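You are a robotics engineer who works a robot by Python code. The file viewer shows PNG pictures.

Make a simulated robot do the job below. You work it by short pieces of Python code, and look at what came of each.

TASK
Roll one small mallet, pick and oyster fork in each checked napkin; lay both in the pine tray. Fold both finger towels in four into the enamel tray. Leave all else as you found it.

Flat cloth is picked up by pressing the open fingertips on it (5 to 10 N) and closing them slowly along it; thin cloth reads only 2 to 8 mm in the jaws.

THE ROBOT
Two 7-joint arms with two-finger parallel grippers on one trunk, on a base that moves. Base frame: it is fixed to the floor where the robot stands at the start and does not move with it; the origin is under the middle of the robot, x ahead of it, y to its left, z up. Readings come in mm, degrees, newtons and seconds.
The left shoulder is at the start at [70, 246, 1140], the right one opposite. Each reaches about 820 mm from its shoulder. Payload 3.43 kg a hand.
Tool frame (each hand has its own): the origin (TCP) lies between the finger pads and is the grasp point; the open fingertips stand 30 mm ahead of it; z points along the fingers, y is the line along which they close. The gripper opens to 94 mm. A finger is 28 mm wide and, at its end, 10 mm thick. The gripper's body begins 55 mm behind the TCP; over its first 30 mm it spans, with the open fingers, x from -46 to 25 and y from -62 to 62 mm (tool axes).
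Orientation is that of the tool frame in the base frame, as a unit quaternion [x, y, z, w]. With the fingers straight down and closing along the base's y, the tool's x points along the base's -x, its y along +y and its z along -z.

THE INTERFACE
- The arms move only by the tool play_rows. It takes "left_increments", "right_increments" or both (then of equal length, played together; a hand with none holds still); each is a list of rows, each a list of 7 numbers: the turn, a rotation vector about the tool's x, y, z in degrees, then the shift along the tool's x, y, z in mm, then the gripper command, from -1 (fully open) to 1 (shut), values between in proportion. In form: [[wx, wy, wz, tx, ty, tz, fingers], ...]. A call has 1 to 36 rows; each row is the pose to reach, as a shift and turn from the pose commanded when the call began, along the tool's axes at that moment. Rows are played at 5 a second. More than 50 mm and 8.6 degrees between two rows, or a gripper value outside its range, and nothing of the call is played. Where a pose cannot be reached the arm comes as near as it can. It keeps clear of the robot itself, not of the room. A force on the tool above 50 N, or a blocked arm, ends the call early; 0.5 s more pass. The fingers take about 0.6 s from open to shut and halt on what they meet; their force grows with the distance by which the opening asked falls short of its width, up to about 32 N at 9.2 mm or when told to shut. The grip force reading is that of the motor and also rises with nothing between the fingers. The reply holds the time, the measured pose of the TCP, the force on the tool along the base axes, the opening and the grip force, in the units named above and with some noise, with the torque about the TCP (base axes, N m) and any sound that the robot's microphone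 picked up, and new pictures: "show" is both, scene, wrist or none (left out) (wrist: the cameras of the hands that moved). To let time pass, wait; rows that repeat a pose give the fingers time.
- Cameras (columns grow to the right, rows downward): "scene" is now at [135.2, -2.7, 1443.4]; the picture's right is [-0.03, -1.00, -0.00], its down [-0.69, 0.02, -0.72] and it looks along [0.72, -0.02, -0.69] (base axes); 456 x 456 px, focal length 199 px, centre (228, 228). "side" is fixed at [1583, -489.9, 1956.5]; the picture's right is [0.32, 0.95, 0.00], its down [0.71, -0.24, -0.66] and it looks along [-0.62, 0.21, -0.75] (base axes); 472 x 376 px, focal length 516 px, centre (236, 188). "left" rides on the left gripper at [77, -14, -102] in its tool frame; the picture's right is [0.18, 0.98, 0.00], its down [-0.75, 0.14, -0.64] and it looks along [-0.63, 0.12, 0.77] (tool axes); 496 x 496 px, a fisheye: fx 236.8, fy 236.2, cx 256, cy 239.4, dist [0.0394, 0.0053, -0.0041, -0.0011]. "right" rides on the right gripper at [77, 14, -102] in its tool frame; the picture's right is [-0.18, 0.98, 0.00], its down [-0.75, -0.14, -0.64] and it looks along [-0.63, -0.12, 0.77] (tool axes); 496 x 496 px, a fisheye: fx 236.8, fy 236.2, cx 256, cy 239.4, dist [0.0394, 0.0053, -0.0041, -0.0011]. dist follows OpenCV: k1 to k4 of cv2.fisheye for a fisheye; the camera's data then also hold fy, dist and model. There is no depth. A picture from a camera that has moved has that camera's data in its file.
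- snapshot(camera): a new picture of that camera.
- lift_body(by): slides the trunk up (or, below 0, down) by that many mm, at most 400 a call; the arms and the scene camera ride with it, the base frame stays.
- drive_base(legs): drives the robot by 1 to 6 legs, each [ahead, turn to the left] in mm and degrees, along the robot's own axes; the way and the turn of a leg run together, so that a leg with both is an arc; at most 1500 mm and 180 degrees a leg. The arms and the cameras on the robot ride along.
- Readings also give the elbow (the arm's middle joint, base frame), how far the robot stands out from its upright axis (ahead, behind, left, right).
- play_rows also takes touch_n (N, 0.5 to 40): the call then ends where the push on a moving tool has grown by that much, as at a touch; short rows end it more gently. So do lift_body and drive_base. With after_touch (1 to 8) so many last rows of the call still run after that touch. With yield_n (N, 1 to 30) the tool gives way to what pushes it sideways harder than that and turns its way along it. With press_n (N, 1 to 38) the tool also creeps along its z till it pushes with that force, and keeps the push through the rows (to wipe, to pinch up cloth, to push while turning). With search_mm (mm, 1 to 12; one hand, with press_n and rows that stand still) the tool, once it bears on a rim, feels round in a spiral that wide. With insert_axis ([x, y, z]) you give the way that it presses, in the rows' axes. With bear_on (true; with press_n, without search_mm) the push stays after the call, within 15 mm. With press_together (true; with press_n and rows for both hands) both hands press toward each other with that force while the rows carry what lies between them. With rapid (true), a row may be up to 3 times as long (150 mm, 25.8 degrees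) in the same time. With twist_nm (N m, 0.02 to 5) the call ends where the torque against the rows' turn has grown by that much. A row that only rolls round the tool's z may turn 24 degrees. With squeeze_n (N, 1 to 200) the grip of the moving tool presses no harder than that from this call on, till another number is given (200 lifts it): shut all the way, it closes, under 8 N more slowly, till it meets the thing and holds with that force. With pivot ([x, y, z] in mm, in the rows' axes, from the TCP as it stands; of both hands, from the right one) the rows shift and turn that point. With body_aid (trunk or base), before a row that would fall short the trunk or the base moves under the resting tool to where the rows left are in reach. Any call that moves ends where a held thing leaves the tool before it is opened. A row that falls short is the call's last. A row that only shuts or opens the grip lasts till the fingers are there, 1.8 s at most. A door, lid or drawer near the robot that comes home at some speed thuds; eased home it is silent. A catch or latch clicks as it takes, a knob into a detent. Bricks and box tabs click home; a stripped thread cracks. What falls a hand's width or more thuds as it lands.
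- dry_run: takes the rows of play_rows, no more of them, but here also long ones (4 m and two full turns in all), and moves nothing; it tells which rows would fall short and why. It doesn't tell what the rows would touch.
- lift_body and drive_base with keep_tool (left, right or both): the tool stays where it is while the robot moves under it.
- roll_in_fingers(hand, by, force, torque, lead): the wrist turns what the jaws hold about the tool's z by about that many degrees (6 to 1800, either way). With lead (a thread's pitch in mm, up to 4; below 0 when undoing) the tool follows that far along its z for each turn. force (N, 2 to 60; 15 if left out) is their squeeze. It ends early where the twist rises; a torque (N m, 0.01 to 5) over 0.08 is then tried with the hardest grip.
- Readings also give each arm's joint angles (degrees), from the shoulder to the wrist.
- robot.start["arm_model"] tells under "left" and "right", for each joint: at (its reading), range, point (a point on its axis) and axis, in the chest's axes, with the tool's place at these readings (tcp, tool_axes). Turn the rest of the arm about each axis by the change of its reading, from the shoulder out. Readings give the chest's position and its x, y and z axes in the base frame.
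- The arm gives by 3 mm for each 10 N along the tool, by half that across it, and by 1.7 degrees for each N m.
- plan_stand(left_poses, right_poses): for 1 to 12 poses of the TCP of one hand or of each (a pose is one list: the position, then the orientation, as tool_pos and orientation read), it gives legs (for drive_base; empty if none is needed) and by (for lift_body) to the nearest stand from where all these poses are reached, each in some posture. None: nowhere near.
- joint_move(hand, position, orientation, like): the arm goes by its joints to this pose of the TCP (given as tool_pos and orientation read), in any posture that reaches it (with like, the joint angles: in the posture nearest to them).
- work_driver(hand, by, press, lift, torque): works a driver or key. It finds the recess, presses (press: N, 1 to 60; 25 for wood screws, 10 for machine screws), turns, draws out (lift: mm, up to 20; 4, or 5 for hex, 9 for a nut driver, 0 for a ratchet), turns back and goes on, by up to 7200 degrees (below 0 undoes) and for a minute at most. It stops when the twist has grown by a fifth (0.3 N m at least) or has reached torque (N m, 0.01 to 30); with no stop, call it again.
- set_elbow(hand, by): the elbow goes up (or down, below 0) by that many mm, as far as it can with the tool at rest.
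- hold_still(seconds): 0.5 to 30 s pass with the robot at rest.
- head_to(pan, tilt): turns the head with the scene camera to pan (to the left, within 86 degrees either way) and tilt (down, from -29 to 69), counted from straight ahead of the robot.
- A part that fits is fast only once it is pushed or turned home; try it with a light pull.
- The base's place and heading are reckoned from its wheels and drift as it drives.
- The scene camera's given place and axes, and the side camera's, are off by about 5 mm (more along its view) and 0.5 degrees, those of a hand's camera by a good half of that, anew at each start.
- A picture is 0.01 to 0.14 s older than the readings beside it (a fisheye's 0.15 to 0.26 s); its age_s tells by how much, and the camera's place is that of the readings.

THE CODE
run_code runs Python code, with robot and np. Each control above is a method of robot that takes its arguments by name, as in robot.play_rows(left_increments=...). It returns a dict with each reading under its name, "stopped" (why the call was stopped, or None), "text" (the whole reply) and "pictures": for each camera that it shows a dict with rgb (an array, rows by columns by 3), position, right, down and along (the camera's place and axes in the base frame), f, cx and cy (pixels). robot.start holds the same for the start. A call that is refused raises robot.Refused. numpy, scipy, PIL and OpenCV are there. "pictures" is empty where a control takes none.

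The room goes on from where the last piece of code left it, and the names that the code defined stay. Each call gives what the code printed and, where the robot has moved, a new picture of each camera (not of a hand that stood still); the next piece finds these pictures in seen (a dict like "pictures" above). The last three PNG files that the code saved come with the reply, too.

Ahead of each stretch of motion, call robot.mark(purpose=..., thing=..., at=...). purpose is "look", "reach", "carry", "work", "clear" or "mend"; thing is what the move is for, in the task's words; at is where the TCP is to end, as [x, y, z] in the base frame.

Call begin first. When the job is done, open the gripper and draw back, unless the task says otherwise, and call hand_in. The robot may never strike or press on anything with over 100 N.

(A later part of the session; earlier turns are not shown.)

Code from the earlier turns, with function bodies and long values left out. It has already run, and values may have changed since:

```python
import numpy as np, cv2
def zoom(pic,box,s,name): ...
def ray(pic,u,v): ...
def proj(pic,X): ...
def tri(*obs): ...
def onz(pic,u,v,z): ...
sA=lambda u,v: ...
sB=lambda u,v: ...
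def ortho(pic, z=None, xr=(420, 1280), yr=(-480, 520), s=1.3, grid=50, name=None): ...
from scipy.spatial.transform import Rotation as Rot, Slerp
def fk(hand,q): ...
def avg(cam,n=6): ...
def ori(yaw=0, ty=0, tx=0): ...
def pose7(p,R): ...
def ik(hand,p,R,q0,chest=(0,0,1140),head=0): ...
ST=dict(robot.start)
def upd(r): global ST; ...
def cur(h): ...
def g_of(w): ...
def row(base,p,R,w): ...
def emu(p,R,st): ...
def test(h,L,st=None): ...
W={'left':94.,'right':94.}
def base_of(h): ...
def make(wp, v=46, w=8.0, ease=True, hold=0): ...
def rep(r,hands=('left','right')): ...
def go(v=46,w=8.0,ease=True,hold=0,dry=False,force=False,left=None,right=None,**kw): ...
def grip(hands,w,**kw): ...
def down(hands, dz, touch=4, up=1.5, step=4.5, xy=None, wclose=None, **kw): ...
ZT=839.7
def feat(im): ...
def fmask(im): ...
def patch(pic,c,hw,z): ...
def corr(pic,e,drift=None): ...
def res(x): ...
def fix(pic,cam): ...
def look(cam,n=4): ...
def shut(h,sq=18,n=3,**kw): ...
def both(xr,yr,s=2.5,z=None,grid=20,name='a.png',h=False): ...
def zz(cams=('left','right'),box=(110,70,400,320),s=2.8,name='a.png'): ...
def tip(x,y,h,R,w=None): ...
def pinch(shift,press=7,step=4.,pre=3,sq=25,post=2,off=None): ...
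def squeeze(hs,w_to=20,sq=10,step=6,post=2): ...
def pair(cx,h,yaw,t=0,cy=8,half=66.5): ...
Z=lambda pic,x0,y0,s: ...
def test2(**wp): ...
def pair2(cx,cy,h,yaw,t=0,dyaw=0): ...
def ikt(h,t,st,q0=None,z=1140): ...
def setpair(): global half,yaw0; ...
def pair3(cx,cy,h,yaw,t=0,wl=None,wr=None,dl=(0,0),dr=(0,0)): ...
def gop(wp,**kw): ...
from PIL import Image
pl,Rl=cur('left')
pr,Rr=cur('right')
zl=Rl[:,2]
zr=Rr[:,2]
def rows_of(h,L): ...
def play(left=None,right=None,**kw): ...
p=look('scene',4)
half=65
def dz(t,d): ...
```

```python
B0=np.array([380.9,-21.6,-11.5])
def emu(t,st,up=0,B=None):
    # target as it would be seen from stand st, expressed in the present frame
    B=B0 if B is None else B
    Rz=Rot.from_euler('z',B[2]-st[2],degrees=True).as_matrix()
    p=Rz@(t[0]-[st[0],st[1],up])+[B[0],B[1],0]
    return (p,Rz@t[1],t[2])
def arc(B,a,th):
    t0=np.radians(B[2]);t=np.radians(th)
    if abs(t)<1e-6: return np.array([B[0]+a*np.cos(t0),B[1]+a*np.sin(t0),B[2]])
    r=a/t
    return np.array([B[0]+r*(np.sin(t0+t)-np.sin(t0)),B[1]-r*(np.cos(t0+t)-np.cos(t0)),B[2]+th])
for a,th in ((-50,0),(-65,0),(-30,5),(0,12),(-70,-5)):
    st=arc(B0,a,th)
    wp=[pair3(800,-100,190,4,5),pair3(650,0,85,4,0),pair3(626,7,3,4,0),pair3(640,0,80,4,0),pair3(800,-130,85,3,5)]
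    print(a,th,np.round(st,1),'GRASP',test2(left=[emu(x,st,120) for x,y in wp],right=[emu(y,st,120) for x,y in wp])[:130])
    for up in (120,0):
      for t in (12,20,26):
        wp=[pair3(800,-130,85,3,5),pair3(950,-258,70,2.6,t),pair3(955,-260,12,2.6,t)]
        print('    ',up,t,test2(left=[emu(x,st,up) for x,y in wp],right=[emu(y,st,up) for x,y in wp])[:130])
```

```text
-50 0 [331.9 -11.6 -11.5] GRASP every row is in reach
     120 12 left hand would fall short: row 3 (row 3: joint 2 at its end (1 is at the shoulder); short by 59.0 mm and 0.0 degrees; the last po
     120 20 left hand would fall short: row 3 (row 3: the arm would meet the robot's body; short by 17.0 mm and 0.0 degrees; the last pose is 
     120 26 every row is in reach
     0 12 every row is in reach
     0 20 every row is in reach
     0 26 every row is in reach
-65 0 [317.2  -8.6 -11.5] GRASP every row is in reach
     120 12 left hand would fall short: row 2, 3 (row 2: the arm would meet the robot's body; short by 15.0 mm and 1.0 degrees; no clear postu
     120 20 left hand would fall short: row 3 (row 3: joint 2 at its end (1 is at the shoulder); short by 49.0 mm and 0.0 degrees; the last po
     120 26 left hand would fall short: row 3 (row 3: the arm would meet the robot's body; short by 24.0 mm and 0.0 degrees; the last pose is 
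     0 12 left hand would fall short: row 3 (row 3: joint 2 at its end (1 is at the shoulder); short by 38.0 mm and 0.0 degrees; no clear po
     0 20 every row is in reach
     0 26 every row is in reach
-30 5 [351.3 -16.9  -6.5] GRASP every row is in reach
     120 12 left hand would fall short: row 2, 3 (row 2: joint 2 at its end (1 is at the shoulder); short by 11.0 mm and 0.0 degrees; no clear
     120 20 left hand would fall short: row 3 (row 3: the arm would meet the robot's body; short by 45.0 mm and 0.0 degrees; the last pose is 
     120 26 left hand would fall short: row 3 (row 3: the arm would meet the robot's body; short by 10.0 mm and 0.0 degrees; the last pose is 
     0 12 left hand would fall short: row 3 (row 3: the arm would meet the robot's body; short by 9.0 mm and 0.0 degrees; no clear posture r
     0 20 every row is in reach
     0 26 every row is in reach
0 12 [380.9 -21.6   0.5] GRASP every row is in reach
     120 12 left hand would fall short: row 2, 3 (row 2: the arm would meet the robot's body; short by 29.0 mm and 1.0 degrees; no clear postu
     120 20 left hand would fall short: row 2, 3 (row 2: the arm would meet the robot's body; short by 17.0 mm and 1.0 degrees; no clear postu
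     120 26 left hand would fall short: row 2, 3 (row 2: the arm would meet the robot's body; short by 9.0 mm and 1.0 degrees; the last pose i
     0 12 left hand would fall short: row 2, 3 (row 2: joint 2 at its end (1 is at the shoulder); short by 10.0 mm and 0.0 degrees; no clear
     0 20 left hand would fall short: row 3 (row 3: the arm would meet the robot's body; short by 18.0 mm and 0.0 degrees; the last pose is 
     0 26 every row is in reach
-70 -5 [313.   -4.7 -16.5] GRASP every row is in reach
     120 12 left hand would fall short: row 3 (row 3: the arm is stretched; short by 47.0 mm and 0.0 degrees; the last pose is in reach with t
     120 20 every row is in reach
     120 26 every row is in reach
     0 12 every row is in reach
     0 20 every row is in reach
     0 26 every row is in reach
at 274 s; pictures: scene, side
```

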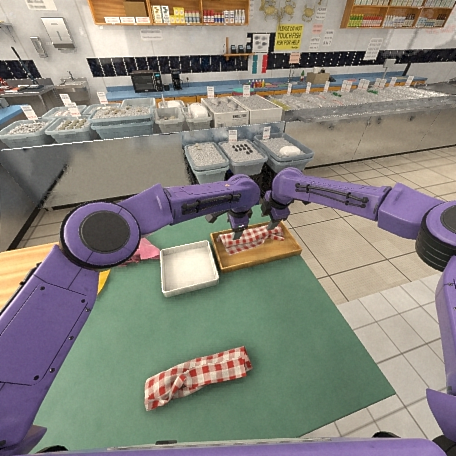

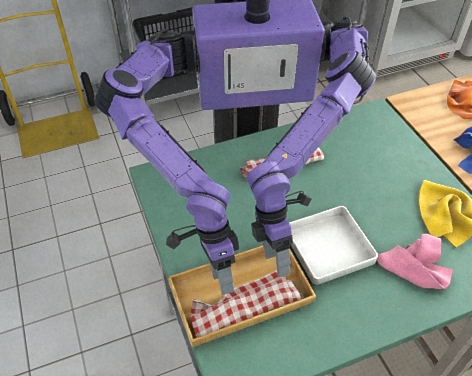

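```python
robot.mark(purpose="reach",thing="first rolled napkin",at=[621,72,873])
r=upd(robot.drive_base(legs=[[-50,0]])); print(r['text'][:400])
r=upd(robot.lift_body(by=120)); print(r['text'][:300]); print(ST['chest position'],ST['chest axes'][0])
p=look('scene',4)
Image.fromarray(ortho(p,xr=(560,720),yr=(-170,160),s=4,z=ZT+18,grid=20)).save('b.png')
Image.fromarray(ortho(look('side'),xr=(560,720),yr=(-170,160),s=4,z=ZT+18,grid=20)).save('a.png')
print(cur('left')[0],cur('right')[0])
```

```text
t: 275.1
left_tool_pos: [948.3, -177.0, 964.8]
left_orientation: [0.683, 0.709, 0.126, 0.12]
left_contact_force: [-0.1, 0.0, 0.2]
left_moment: [-0.01, -0.02, -0.02]
left_grip_width: 62.7
left_grip_force: 0.2
left_joint angles: [111.0, -10.3, 50.4, 52.6, -43.7, -75.8, 0.4]
left_elbow: [698.0, 91.0, 1224.0]
right_tool_pos: [956.3, -310.3, 964.9]
right_orientation: [0.711, -0.681, 0.118, -0.129]
righ
t: 277.2
left_tool_pos: [946.8, -177.2, 1083.7]
left_orientation: [0.683, 0.709, 0.126, 0.12]
left_contact_force: [-0.1, -0.2, -0.3]
left_moment: [0.04, -0.05, -0.02]
left_grip_width: 62.7
left_grip_force: 0.1
left_joint angles: [110.8, -10.3, 50.5, 52.6, -44.0, -75.8, 0.6]
left_elbow: [699.0, 91.0,
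[332.8, -10.6, 1260.2] [0.98, -0.1988, -0.0006]
[ 946.8 -177.2 1083.7] [ 955.4 -309.9 1084.3]
at 277 s; pictures: scene, right, left, side, b.png, a.png
```

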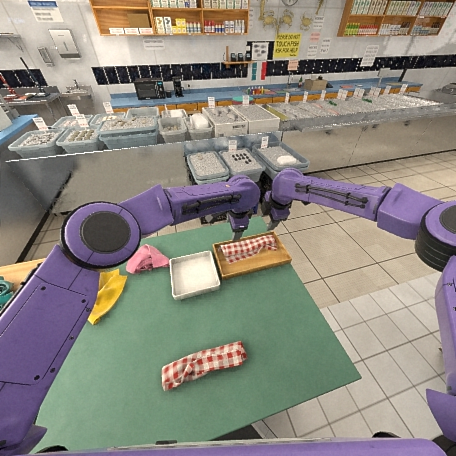

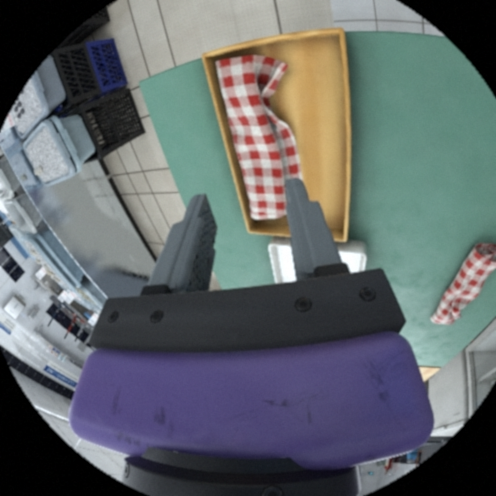

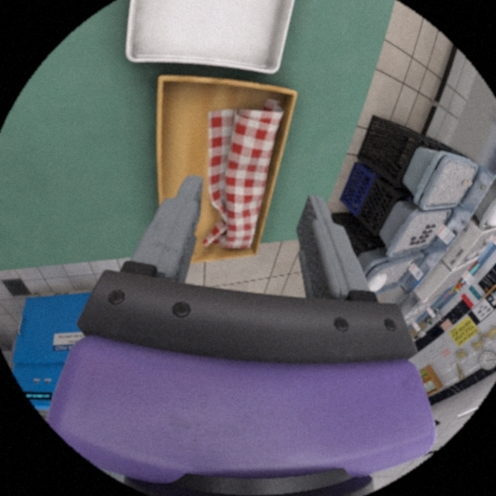

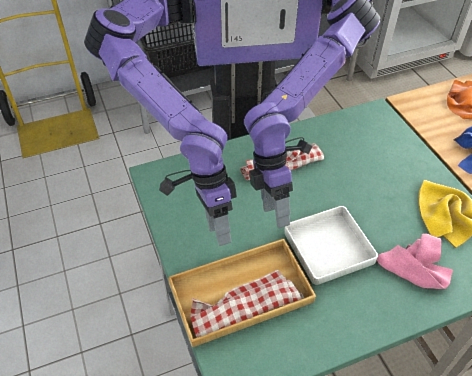

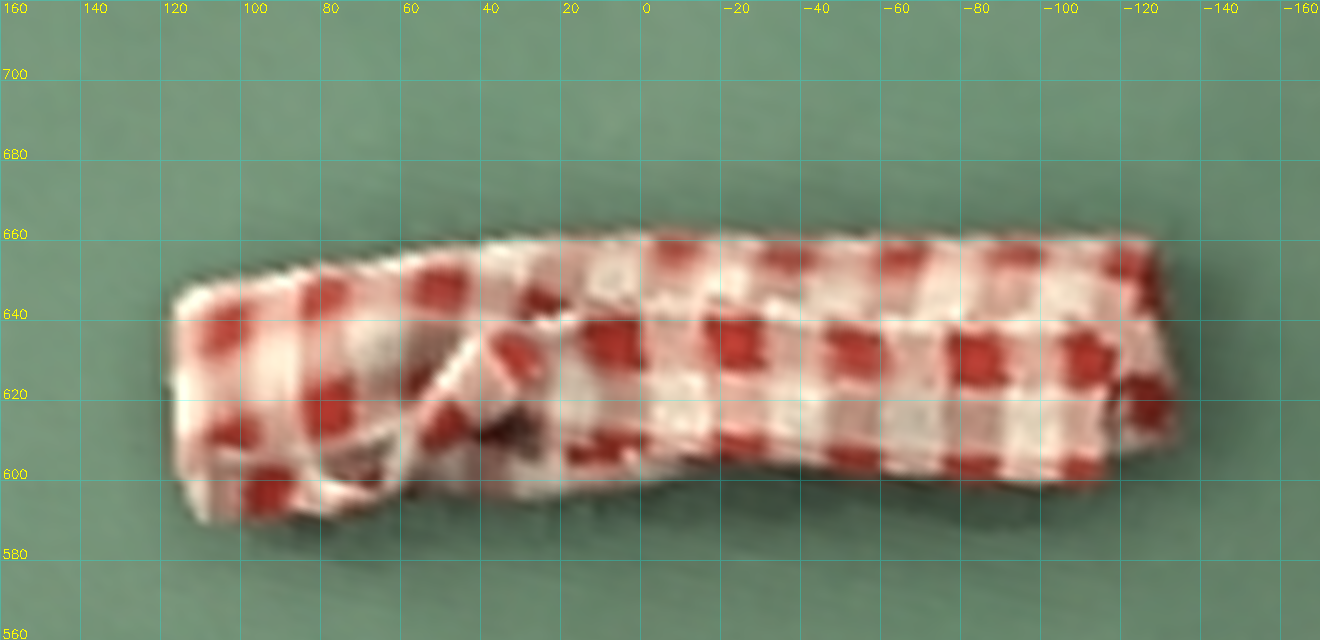

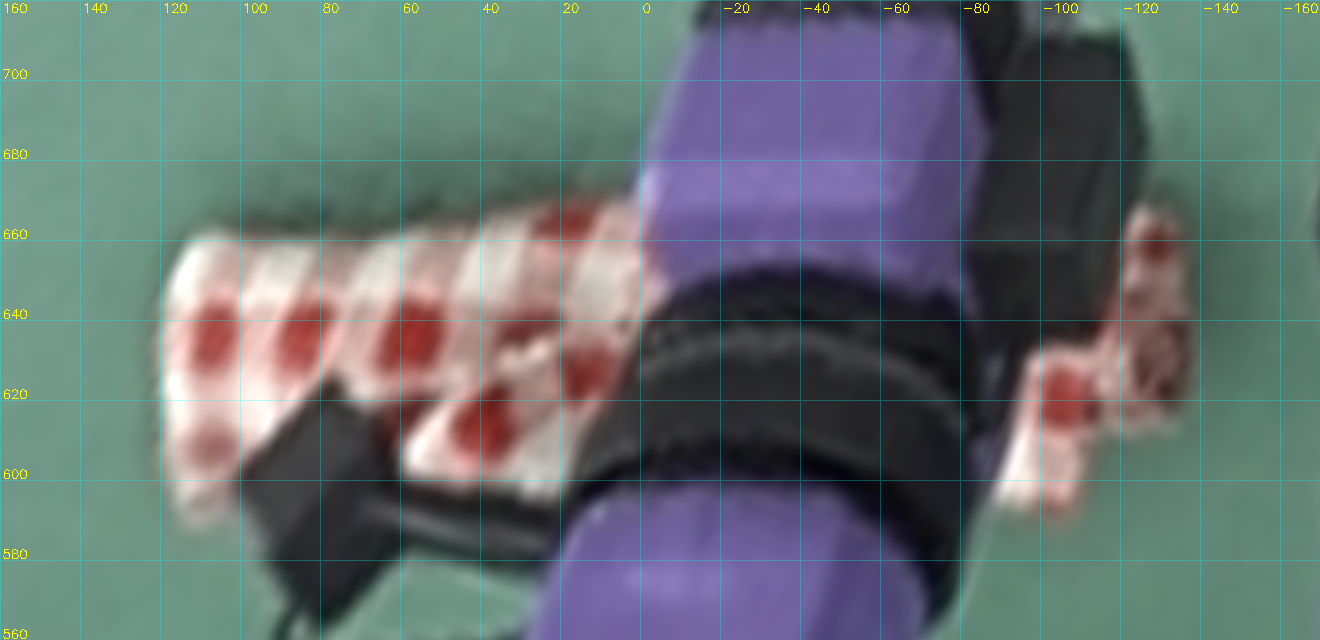

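```python
half=65
r=gop([pair3(760,-90,150,3.5,6,78,78),pair3(645,0,85,3.5,0,86,86),pair3(629,7,52,3.2,0,88,88)])
zz(box=(60,40,450,340),s=2.0)
ims=[ortho(look(c),xr=(560,720),yr=(-170,160),s=3,z=ZT+15,grid=20) for c in ('left','right')]
Image.fromarray(np.vstack(ims)).save('b.png')
```

```text
t 280.5 stopped None
  left [625.1  72.  922. ] z [ 0.  0. -1.] y [1.   0.06 0.  ] F [-0.4, -0.9, 1.4] w 87.7 gf 0.1 q [124.  15.  28. 140. -98. -38.  50.]
  right [632.1 -57.6 922.2] z [ 0.  0. -1.] y [-1.   -0.06 -0.  ] F [0.0, -0.4, 0.5] w 86.2 gf 0.1 q [111.   0.  49. 117. -72. -52.  17.]
  > left joints allow a turn about the tool's z of: [230.0, -120.0]
  > right joints allow a turn about the tool's z of: [130.0, -190.0]
at 280 s; pictures: scene, right, left, side, a.png, b.png
```

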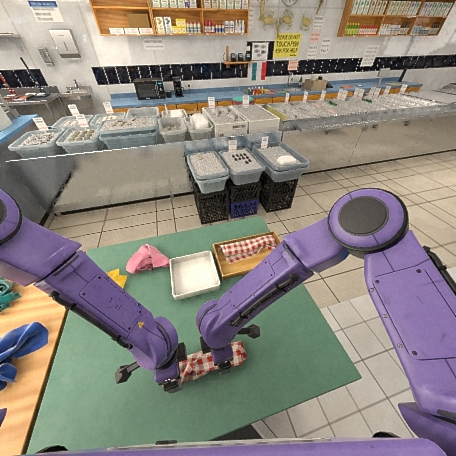

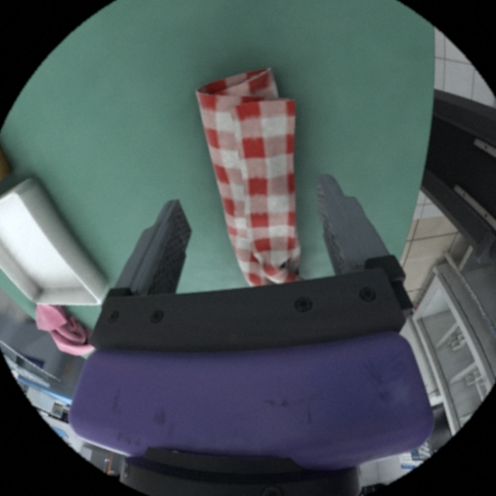

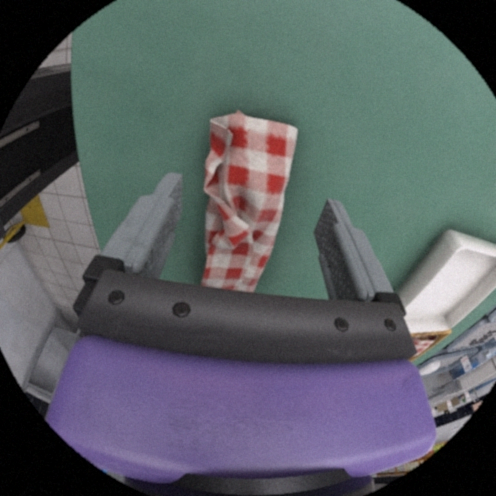

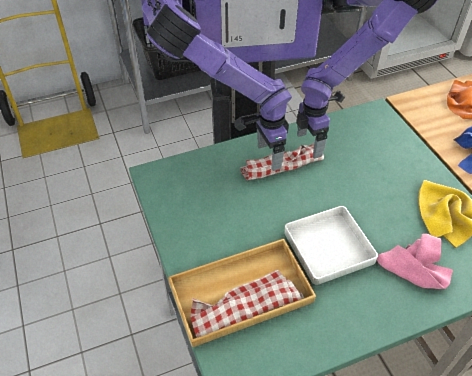

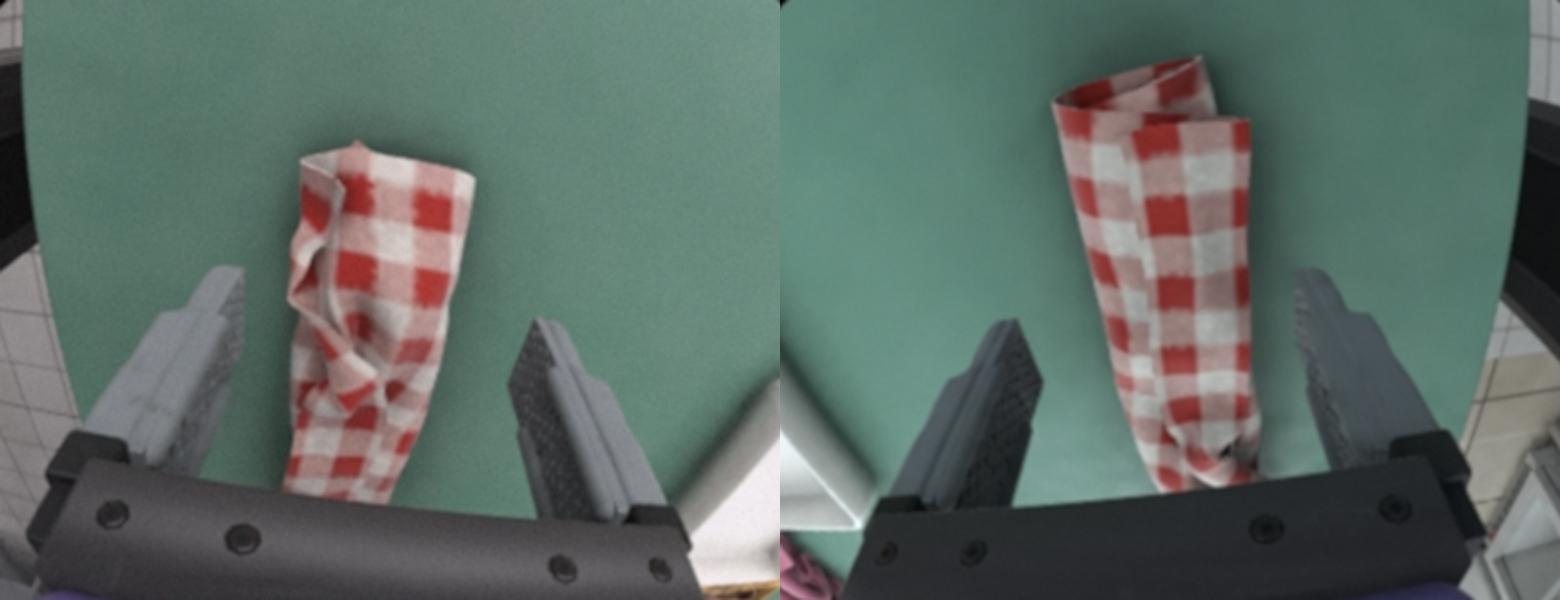

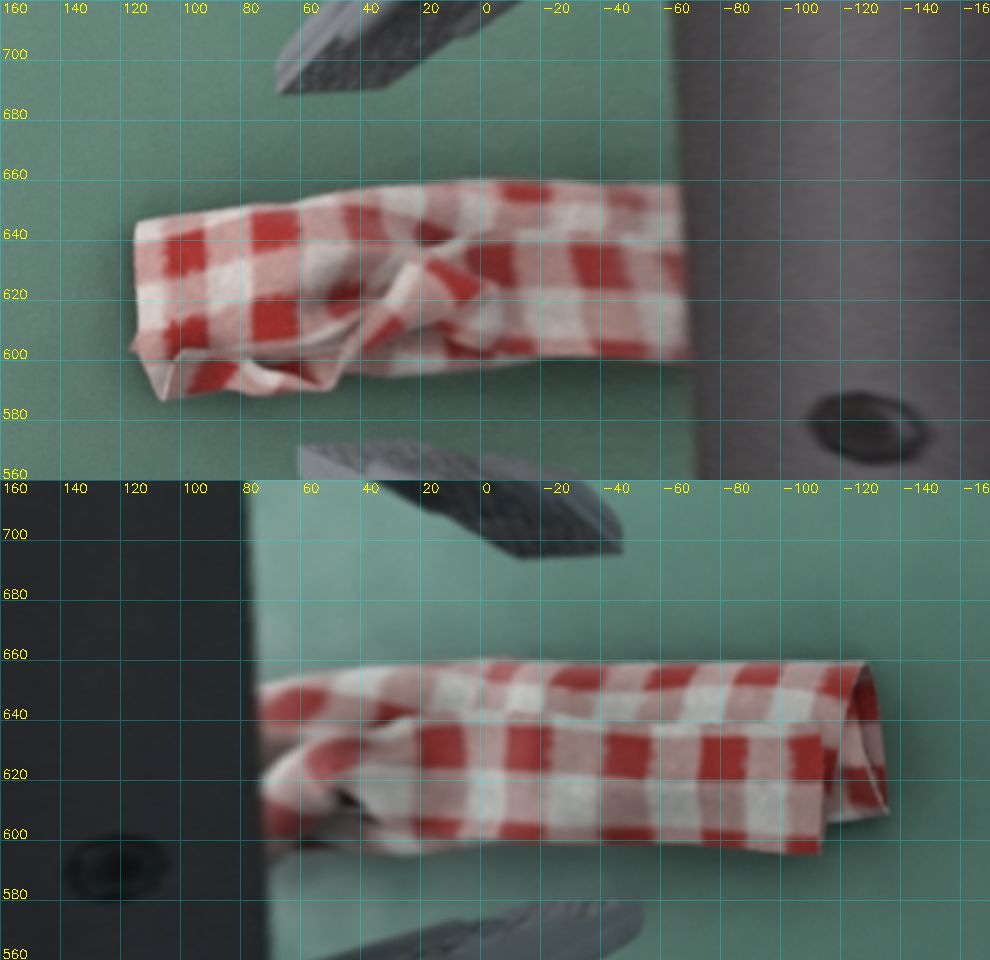

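```python
r=gop([pair3(627,7,3,3.4,0,86,86)],v=22,touch_n=6)
if not r['stopped']:
    r=shut(['left','right'],9,1)
zz(box=(60,40,450,340),s=2.0)
```

```text
t 283.0 stopped None
  left [623.4  72.6 872.7] z [ 0.  0. -1.] y [1.   0.06 0.  ] F [-0.1, 0.0, 0.0] w 87.7 gf 0.1 q [ 113.   14.   27.  134. -109.  -40.   58.]
  right [631.7 -57.2 873. ] z [ 0.  0. -1.] y [-1.   -0.06 -0.  ] F [-0.1, -0.4, -0.1] w 86.2 gf 0.1 q [105.  -4.  45. 112. -80. -49.  19.]
  > left joints allow a turn about the tool's z of: [160.0, -120.0]
  > right joints allow a turn about the tool's z of: [150.0, -190.0]
t 288.6 stopped None
  left [623.2  72.6 873.4] z [ 0.  0. -1.] y [1.   0.06 0.  ] F [-0.4, -0.4, 1.9] w 39.8 gf 7.8 q [ 113.   14.   26.  134. -108.  -40.   58.]
  right [631.3 -57.7 873.1] z [-0.  0. -1.] y [-1.   -0.06 -0.  ] F [-0.2, 0.0, 1.0] w 18.9 gf 7.6 q [105.  -4.  45. 112. -79. -49.  19.]
  > left joints allow a turn about the tool's z of: [160.0, -120.0]
  > right joints allow a turn about the tool's z of: [150.0, -190.0]
at 289 s; pictures: scene, right, left, side, a.png
```

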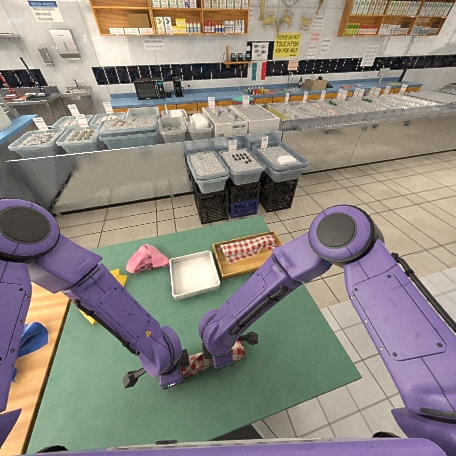

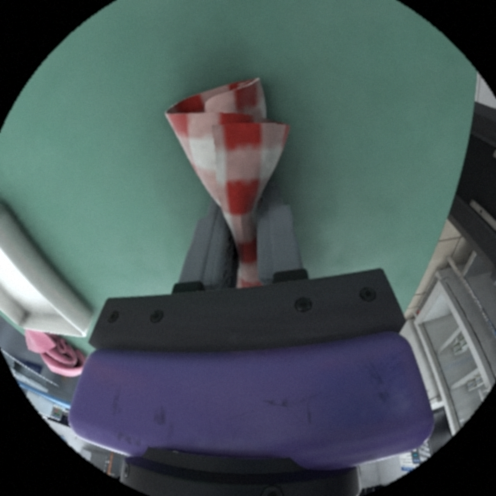

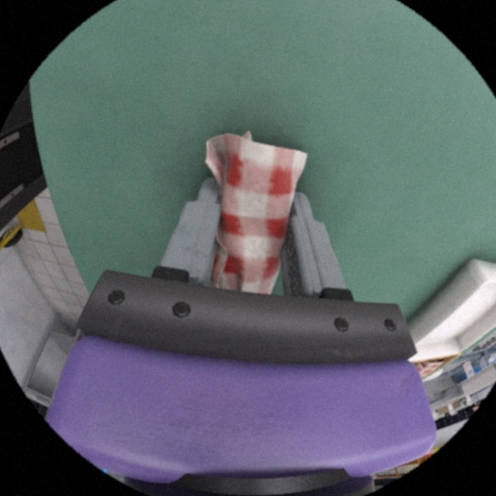

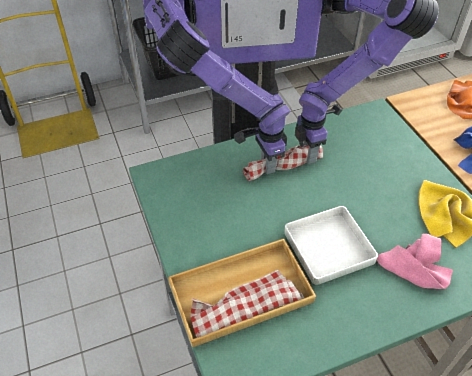

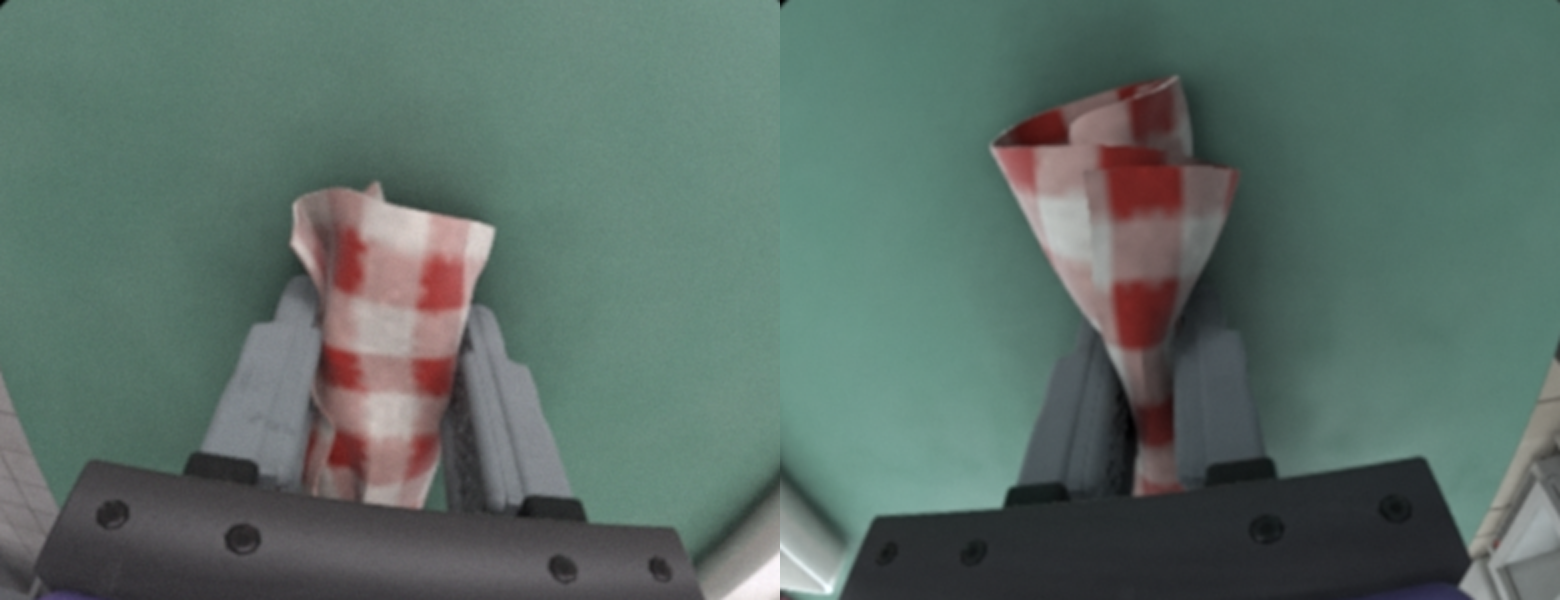

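```python
setpair()
robot.mark(purpose="carry",thing="first rolled napkin into the pine tray",at=[945,-195,885])
r=gop([pair3(632,5,45,yaw0,0),pair3(720,-70,120,3.2,2),pair3(860,-215,185,2.8,8),pair3(935,-255,190,2.6,11)],v=34)
print(r['left_grip_width'],r['right_grip_width'])
if not r['stopped']:
    r=upd(robot.lift_body(by=-120)); rep(r,['left','right']); print(ST['chest position'])
zz(box=(60,40,450,340),s=2.0)
ims=[ortho(look(c),xr=(880,1100),yr=(-440,-90),s=2.5,z=ZT+29,grid=20) for c in ('left','right')]
Image.fromarray(np.vstack(ims)).save('b.png')
```

```text
half 65.27593354368821 yaw 3.5571709920532544 [627.25   7.45 873.25]
t 293.1 stopped None
  left [ 926.4 -191.6 1057.2] z [ 0.18  0.01 -0.98] y [0.98 0.04 0.18] F [0.1, 0.4, -0.4] w 39.8 gf 7.9 q [105. -14.  51.  43. -33. -82.  -4.]
  right [ 932.4 -319.7 1059.7] z [ 0.19  0.   -0.98] y [-0.98 -0.05 -0.19] F [-0.5, -0.1, -0.9] w 18.7 gf 7.4 q [109.  26.  55.  69. -47. -74. -48.]
  > left joints allow a turn about the tool's z of: [180.0, -140.0]
  > right joints allow a turn about the tool's z of: [270.0, -130.0]
39.8 18.7
t 295.4 stopped None
  left [ 926.4 -191.3  938.2] z [ 0.19  0.01 -0.98] y [0.98 0.04 0.19] F [0.2, 0.6, -0.7] w 39.8 gf 8.7 q [104. -14.  52.  43. -35. -83.  -3.]
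  right [ 932.1 -319.2  940.4] z [ 0.19  0.   -0.98] y [-0.98 -0.05 -0.19] F [-0.4, 0.0, -0.7] w 18.7 gf 7.6 q [108.  26.  56.  70. -48. -75. -47.]
[332.2, -10.2, 1140.5]
at 297 s; pictures: scene, right, left, side, a.png, b.png
```

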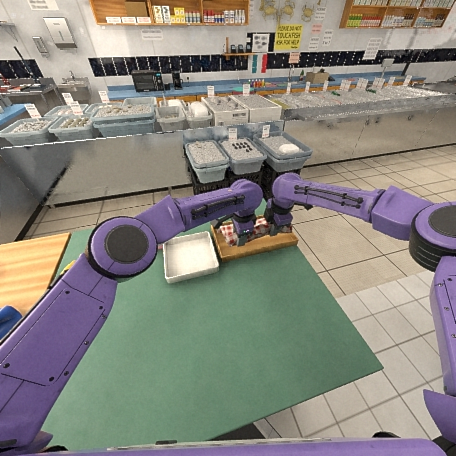

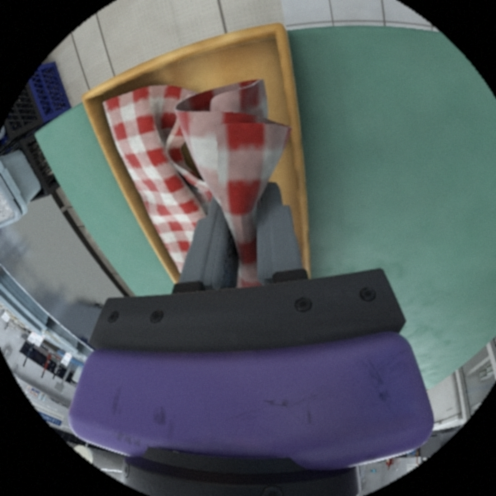

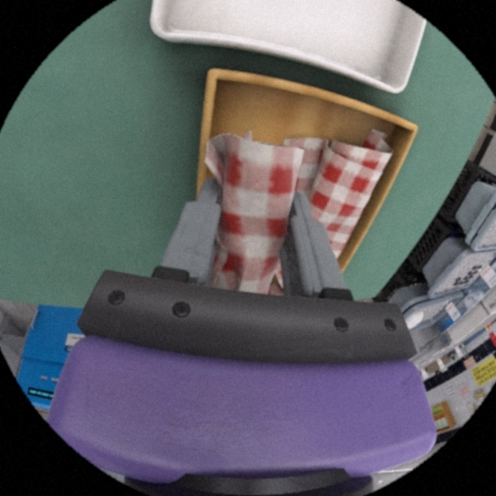

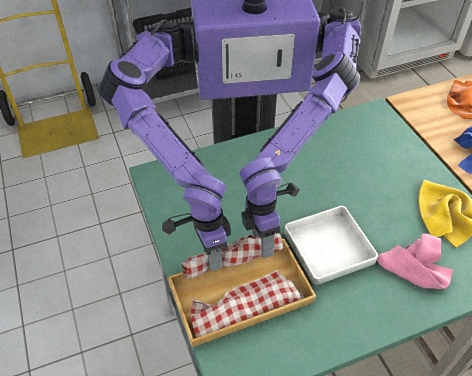

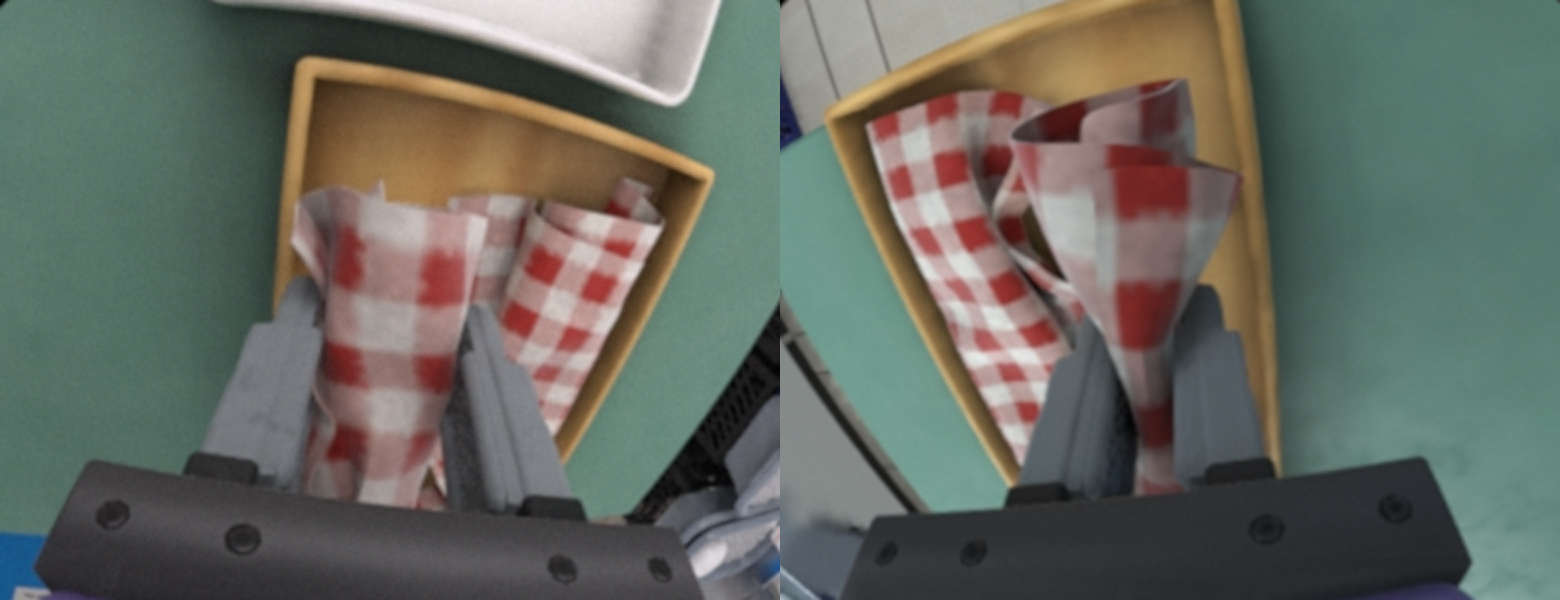

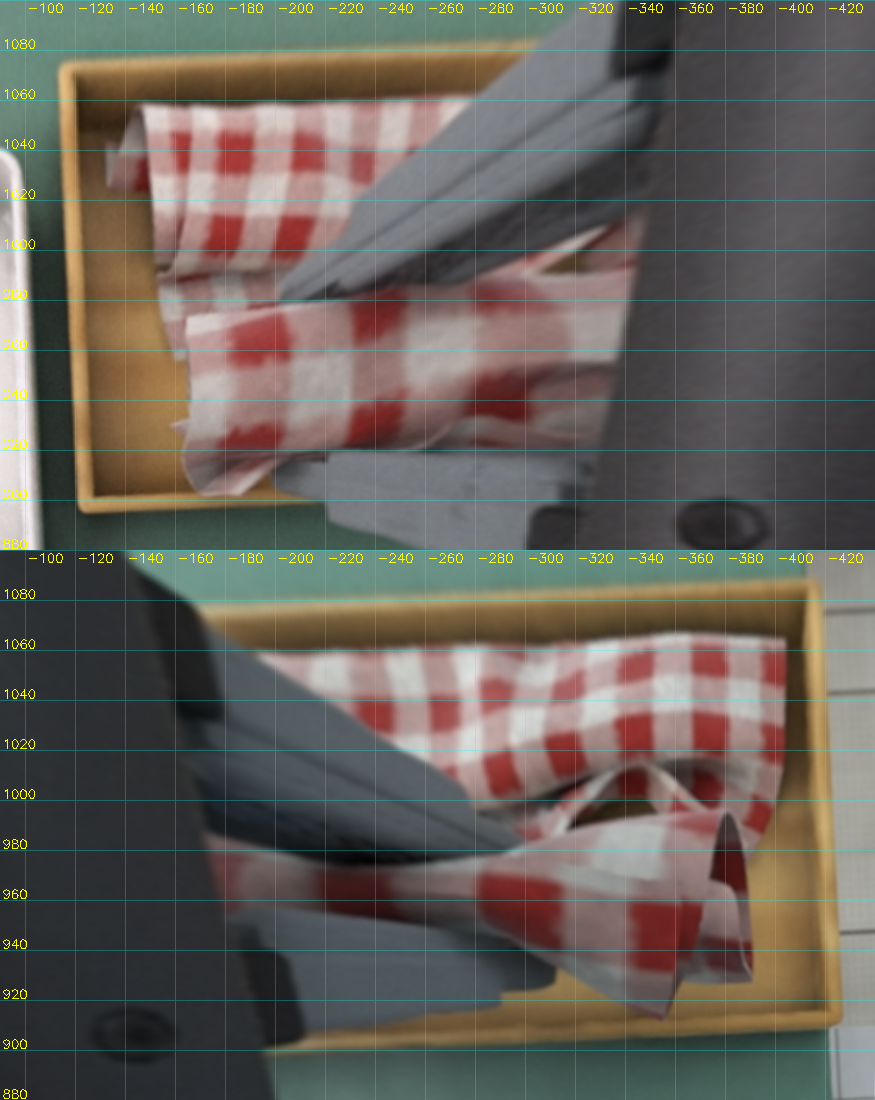

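```python
setpair()
r=gop([pair3(953,-258,50,2.6,12),pair3(957,-258,30,2.6,12)],v=20,touch_n=8)
if not r['stopped']:
    r=gop([pair3(957,-258,13,2.6,12)],v=6,touch_n=5)
zz(box=(60,40,450,340),s=2.0)
```

```text
half 64.0229255813884 yaw 2.5517590773910497 [ 929.25 -255.25  939.3 ]
t 302.1 stopped None
  left [ 948.2 -194.9  898. ] z [ 0.21  0.01 -0.98] y [0.98 0.04 0.21] F [0.3, 0.2, 0.6] w 39.8 gf 7.8 q [ 95. -19.  50.  28. -37. -82.  -9.]
  right [ 954.6 -322.2  897.9] z [ 0.21  0.01 -0.98] y [-0.98 -0.04 -0.21] F [-0.6, -0.3, -0.5] w 18.7 gf 7.4 q [102.  22.  56.  61. -49. -70. -52.]
  > left joints allow a turn about the tool's z of: [160.0, -180.0]
  > right joints allow a turn about the tool's z of: [260.0, -120.0]
t 303.5 stopped None
  left [ 947.6 -194.6  883.3] z [ 0.2   0.02 -0.98] y [0.98 0.04 0.2 ] F [0.4, -0.1, 1.1] w 39.8 gf 8.1 q [ 92. -21.  49.  24. -37. -82. -10.]
  right [ 953.4 -322.5  883. ] z [ 0.21  0.01 -0.98] y [-0.98 -0.05 -0.22] F [0.1, 0.4, -0.4] w 18.7 gf 7.6 q [101.  22.  55.  61. -51. -67. -53.]
  > left joints allow a turn about the tool's z of: [160.0, -180.0]
  > right joints allow a turn about the tool's z of: [270.0, -120.0]
at 304 s; pictures: scene, right, left, side, a.png
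```

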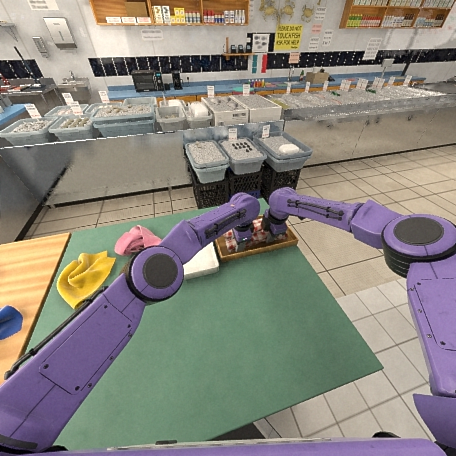

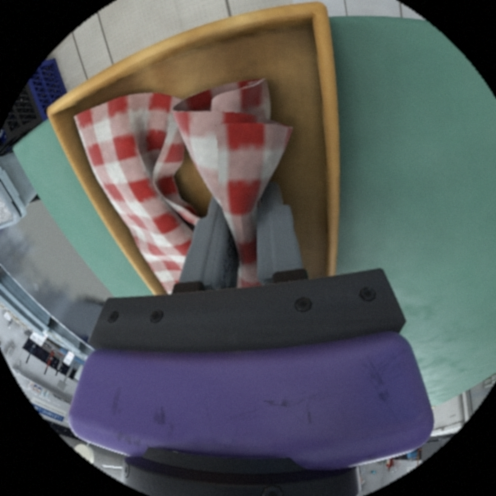

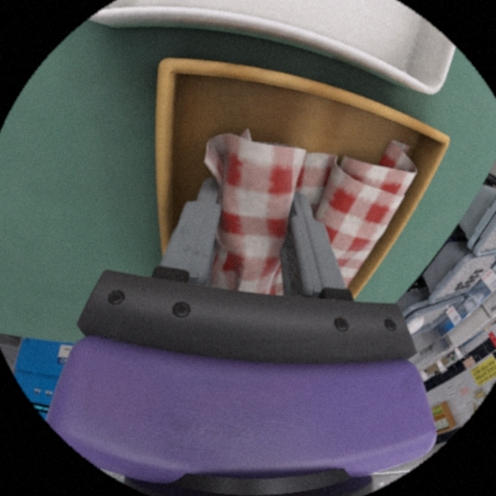

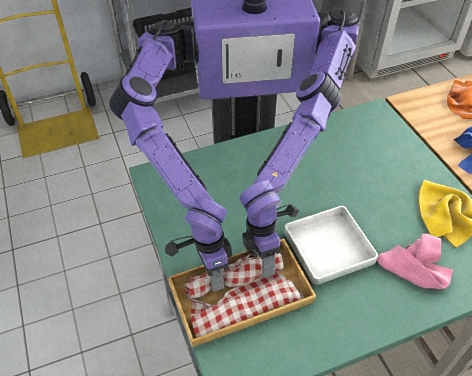

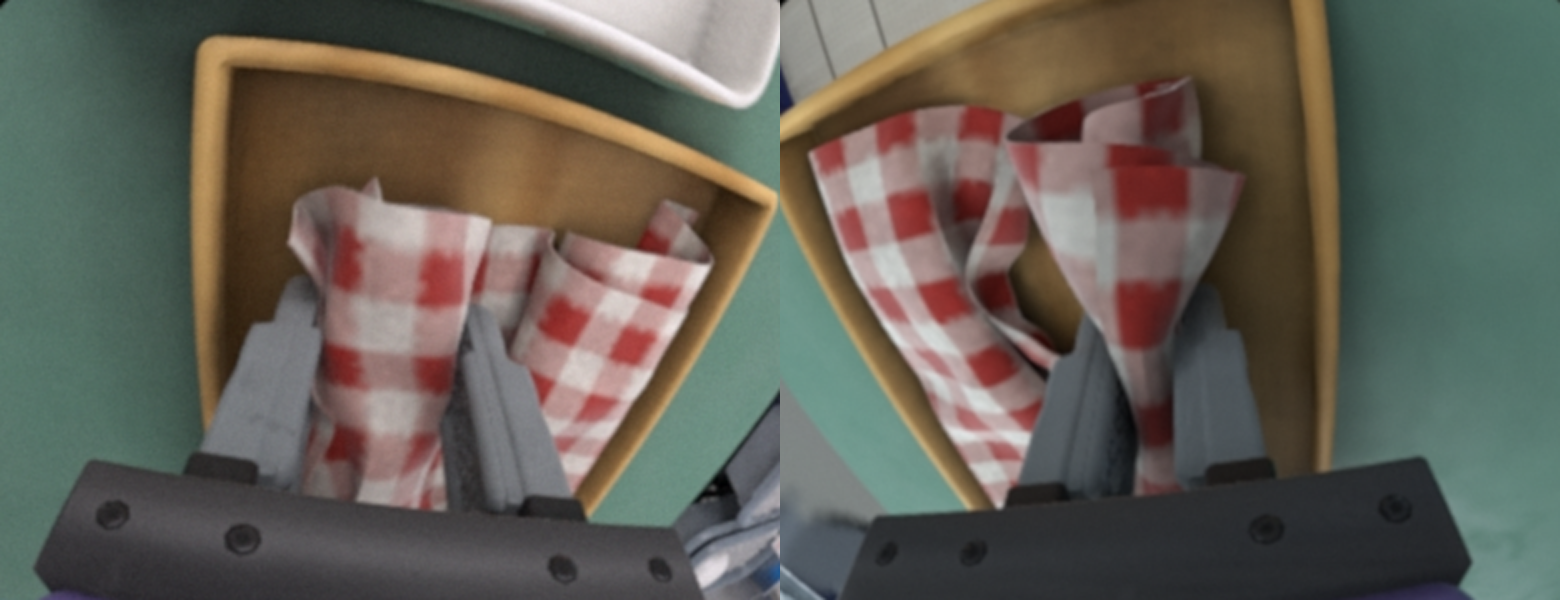

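```python
robot.mark(purpose="clear",thing="first rolled napkin",at=[930,-195,965])
pl,Rl=cur('left');pr,Rr=cur('right');zl=Rl[:,2];zr=Rr[:,2]
r=play(left=[(pl+[1,0,-.5],Rl,47),(pl+[2,0,0],Rl,54),(pl+[3,0,0]-4*zl,Rl,57),(pl+[4,0,0]-14*zl,Rl,58),(pl+[5,0,0]-32*zl,Rl,60),(pl+[5,0,0]-58*zl,Rl,62),(pl+[5,0,0]-85*zl,Rl,62)],
     right=[(pr+[0,0,-2],Rr,28),(pr+[0,0,-2],Rr,38),(pr+[0,0,0]-3*zr,Rr,46),(pr+[1,0,0]-14*zr,Rr,52),(pr+[3,0,0]-32*zr,Rr,54),(pr+[3,0,0]-58*zr,Rr,54),(pr+[3,0,0]-85*zr,Rr,54)],squeeze_n=200)
zz(box=(60,40,450,340),s=2.0)
zoom(look('side'),(160,230,330,360),7,'b.png')
```

```text
t 306.7 stopped None
  left [ 934.9 -195.4  965.7] z [ 0.2   0.02 -0.98] y [0.98 0.04 0.2 ] F [-0.1, 0.3, -0.5] w 62.7 gf 0.0 q [106. -16.  52.  38. -32. -87.  -4.]
  right [ 937.5 -323.8  965.8] z [ 0.22  0.02 -0.98] y [-0.98 -0.04 -0.22] F [0.0, 0.2, -0.1] w 54.6 gf 0.0 q [111.  27.  57.  69. -47. -76. -48.]
  > left joints allow a turn about the tool's z of: [170.0, -140.0]
  > right joints allow a turn about the tool's z of: [270.0, -130.0]
at 307 s; pictures: scene, right, left, side, a.png, b.png
```

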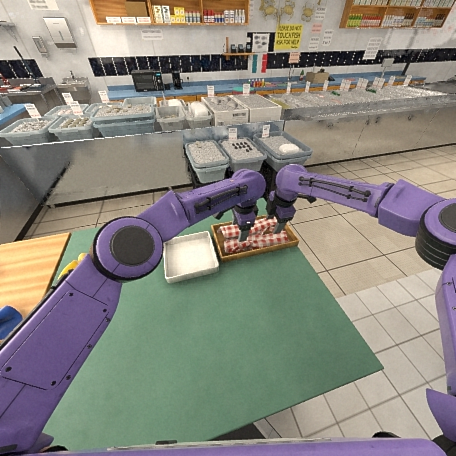

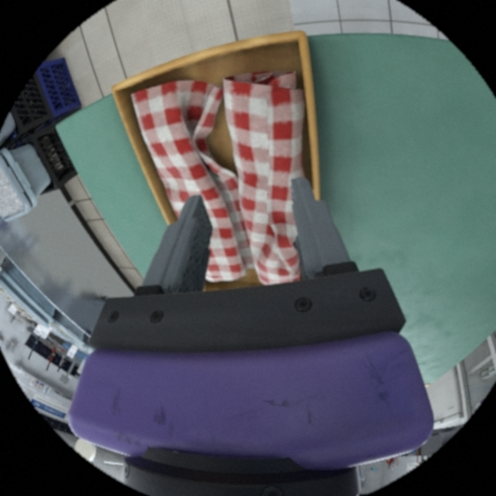

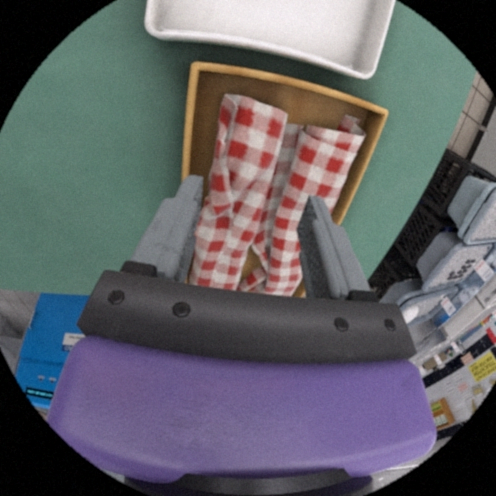

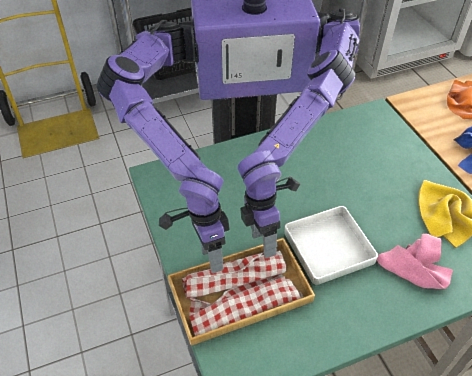

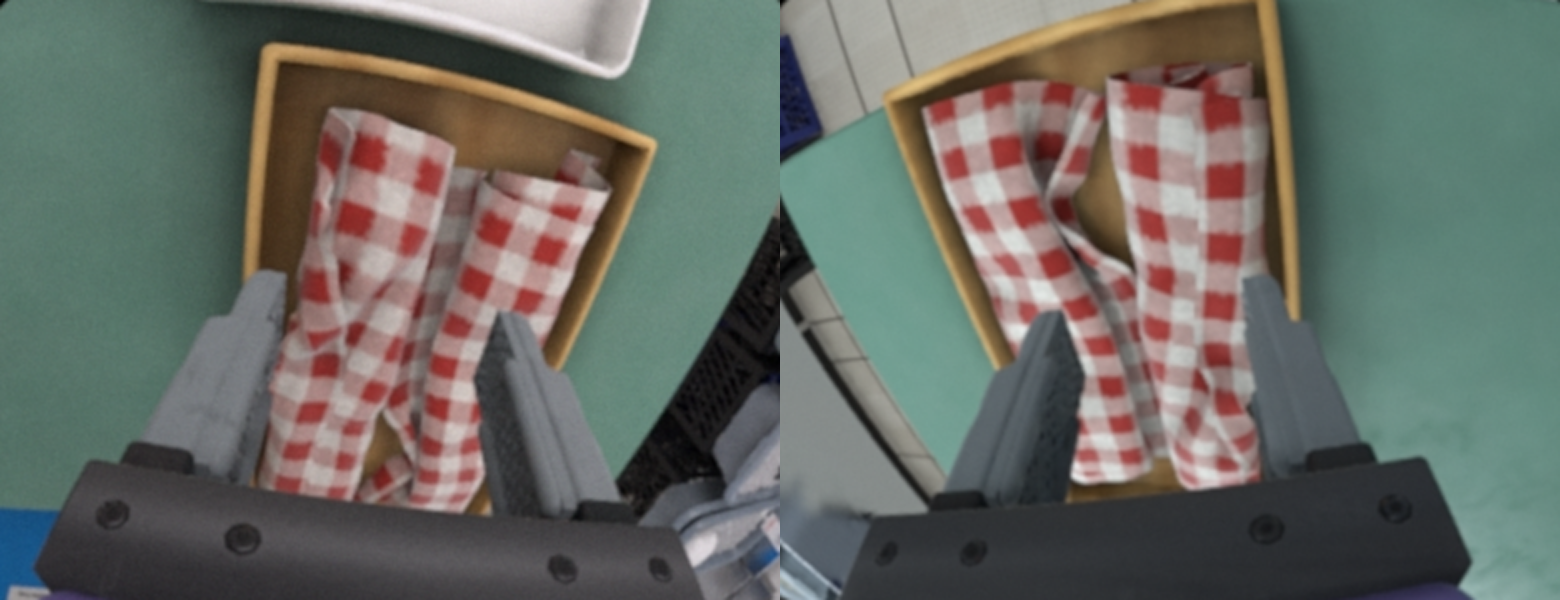

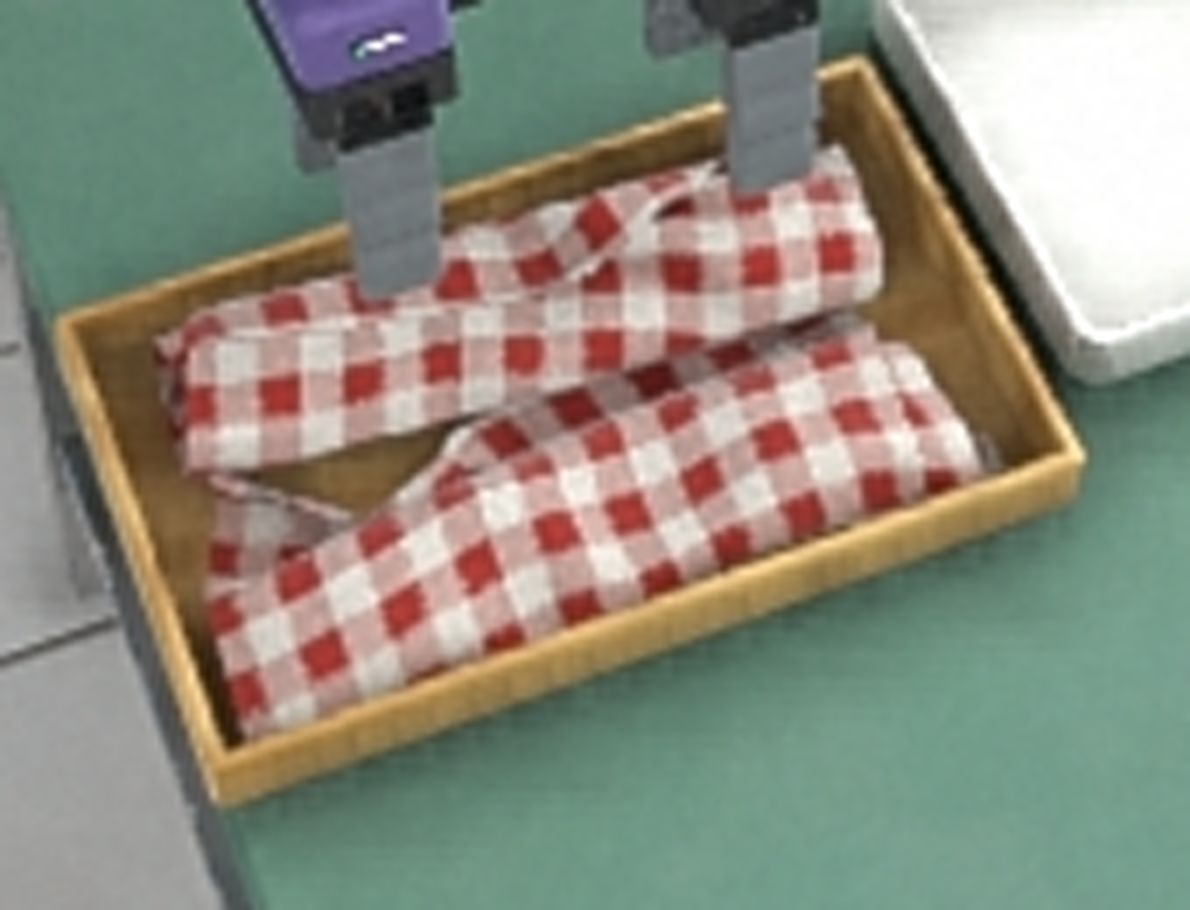

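```python
p=look('side',8)
zoom(p,(360,165,472,305),9,'a.png')
Image.fromarray(ortho(p,xr=(800,1200),yr=(60,460),s=3,z=ZT+8,grid=20)).save('b.png')
```

```text
at 307 s; pictures: a.png, b.png
```

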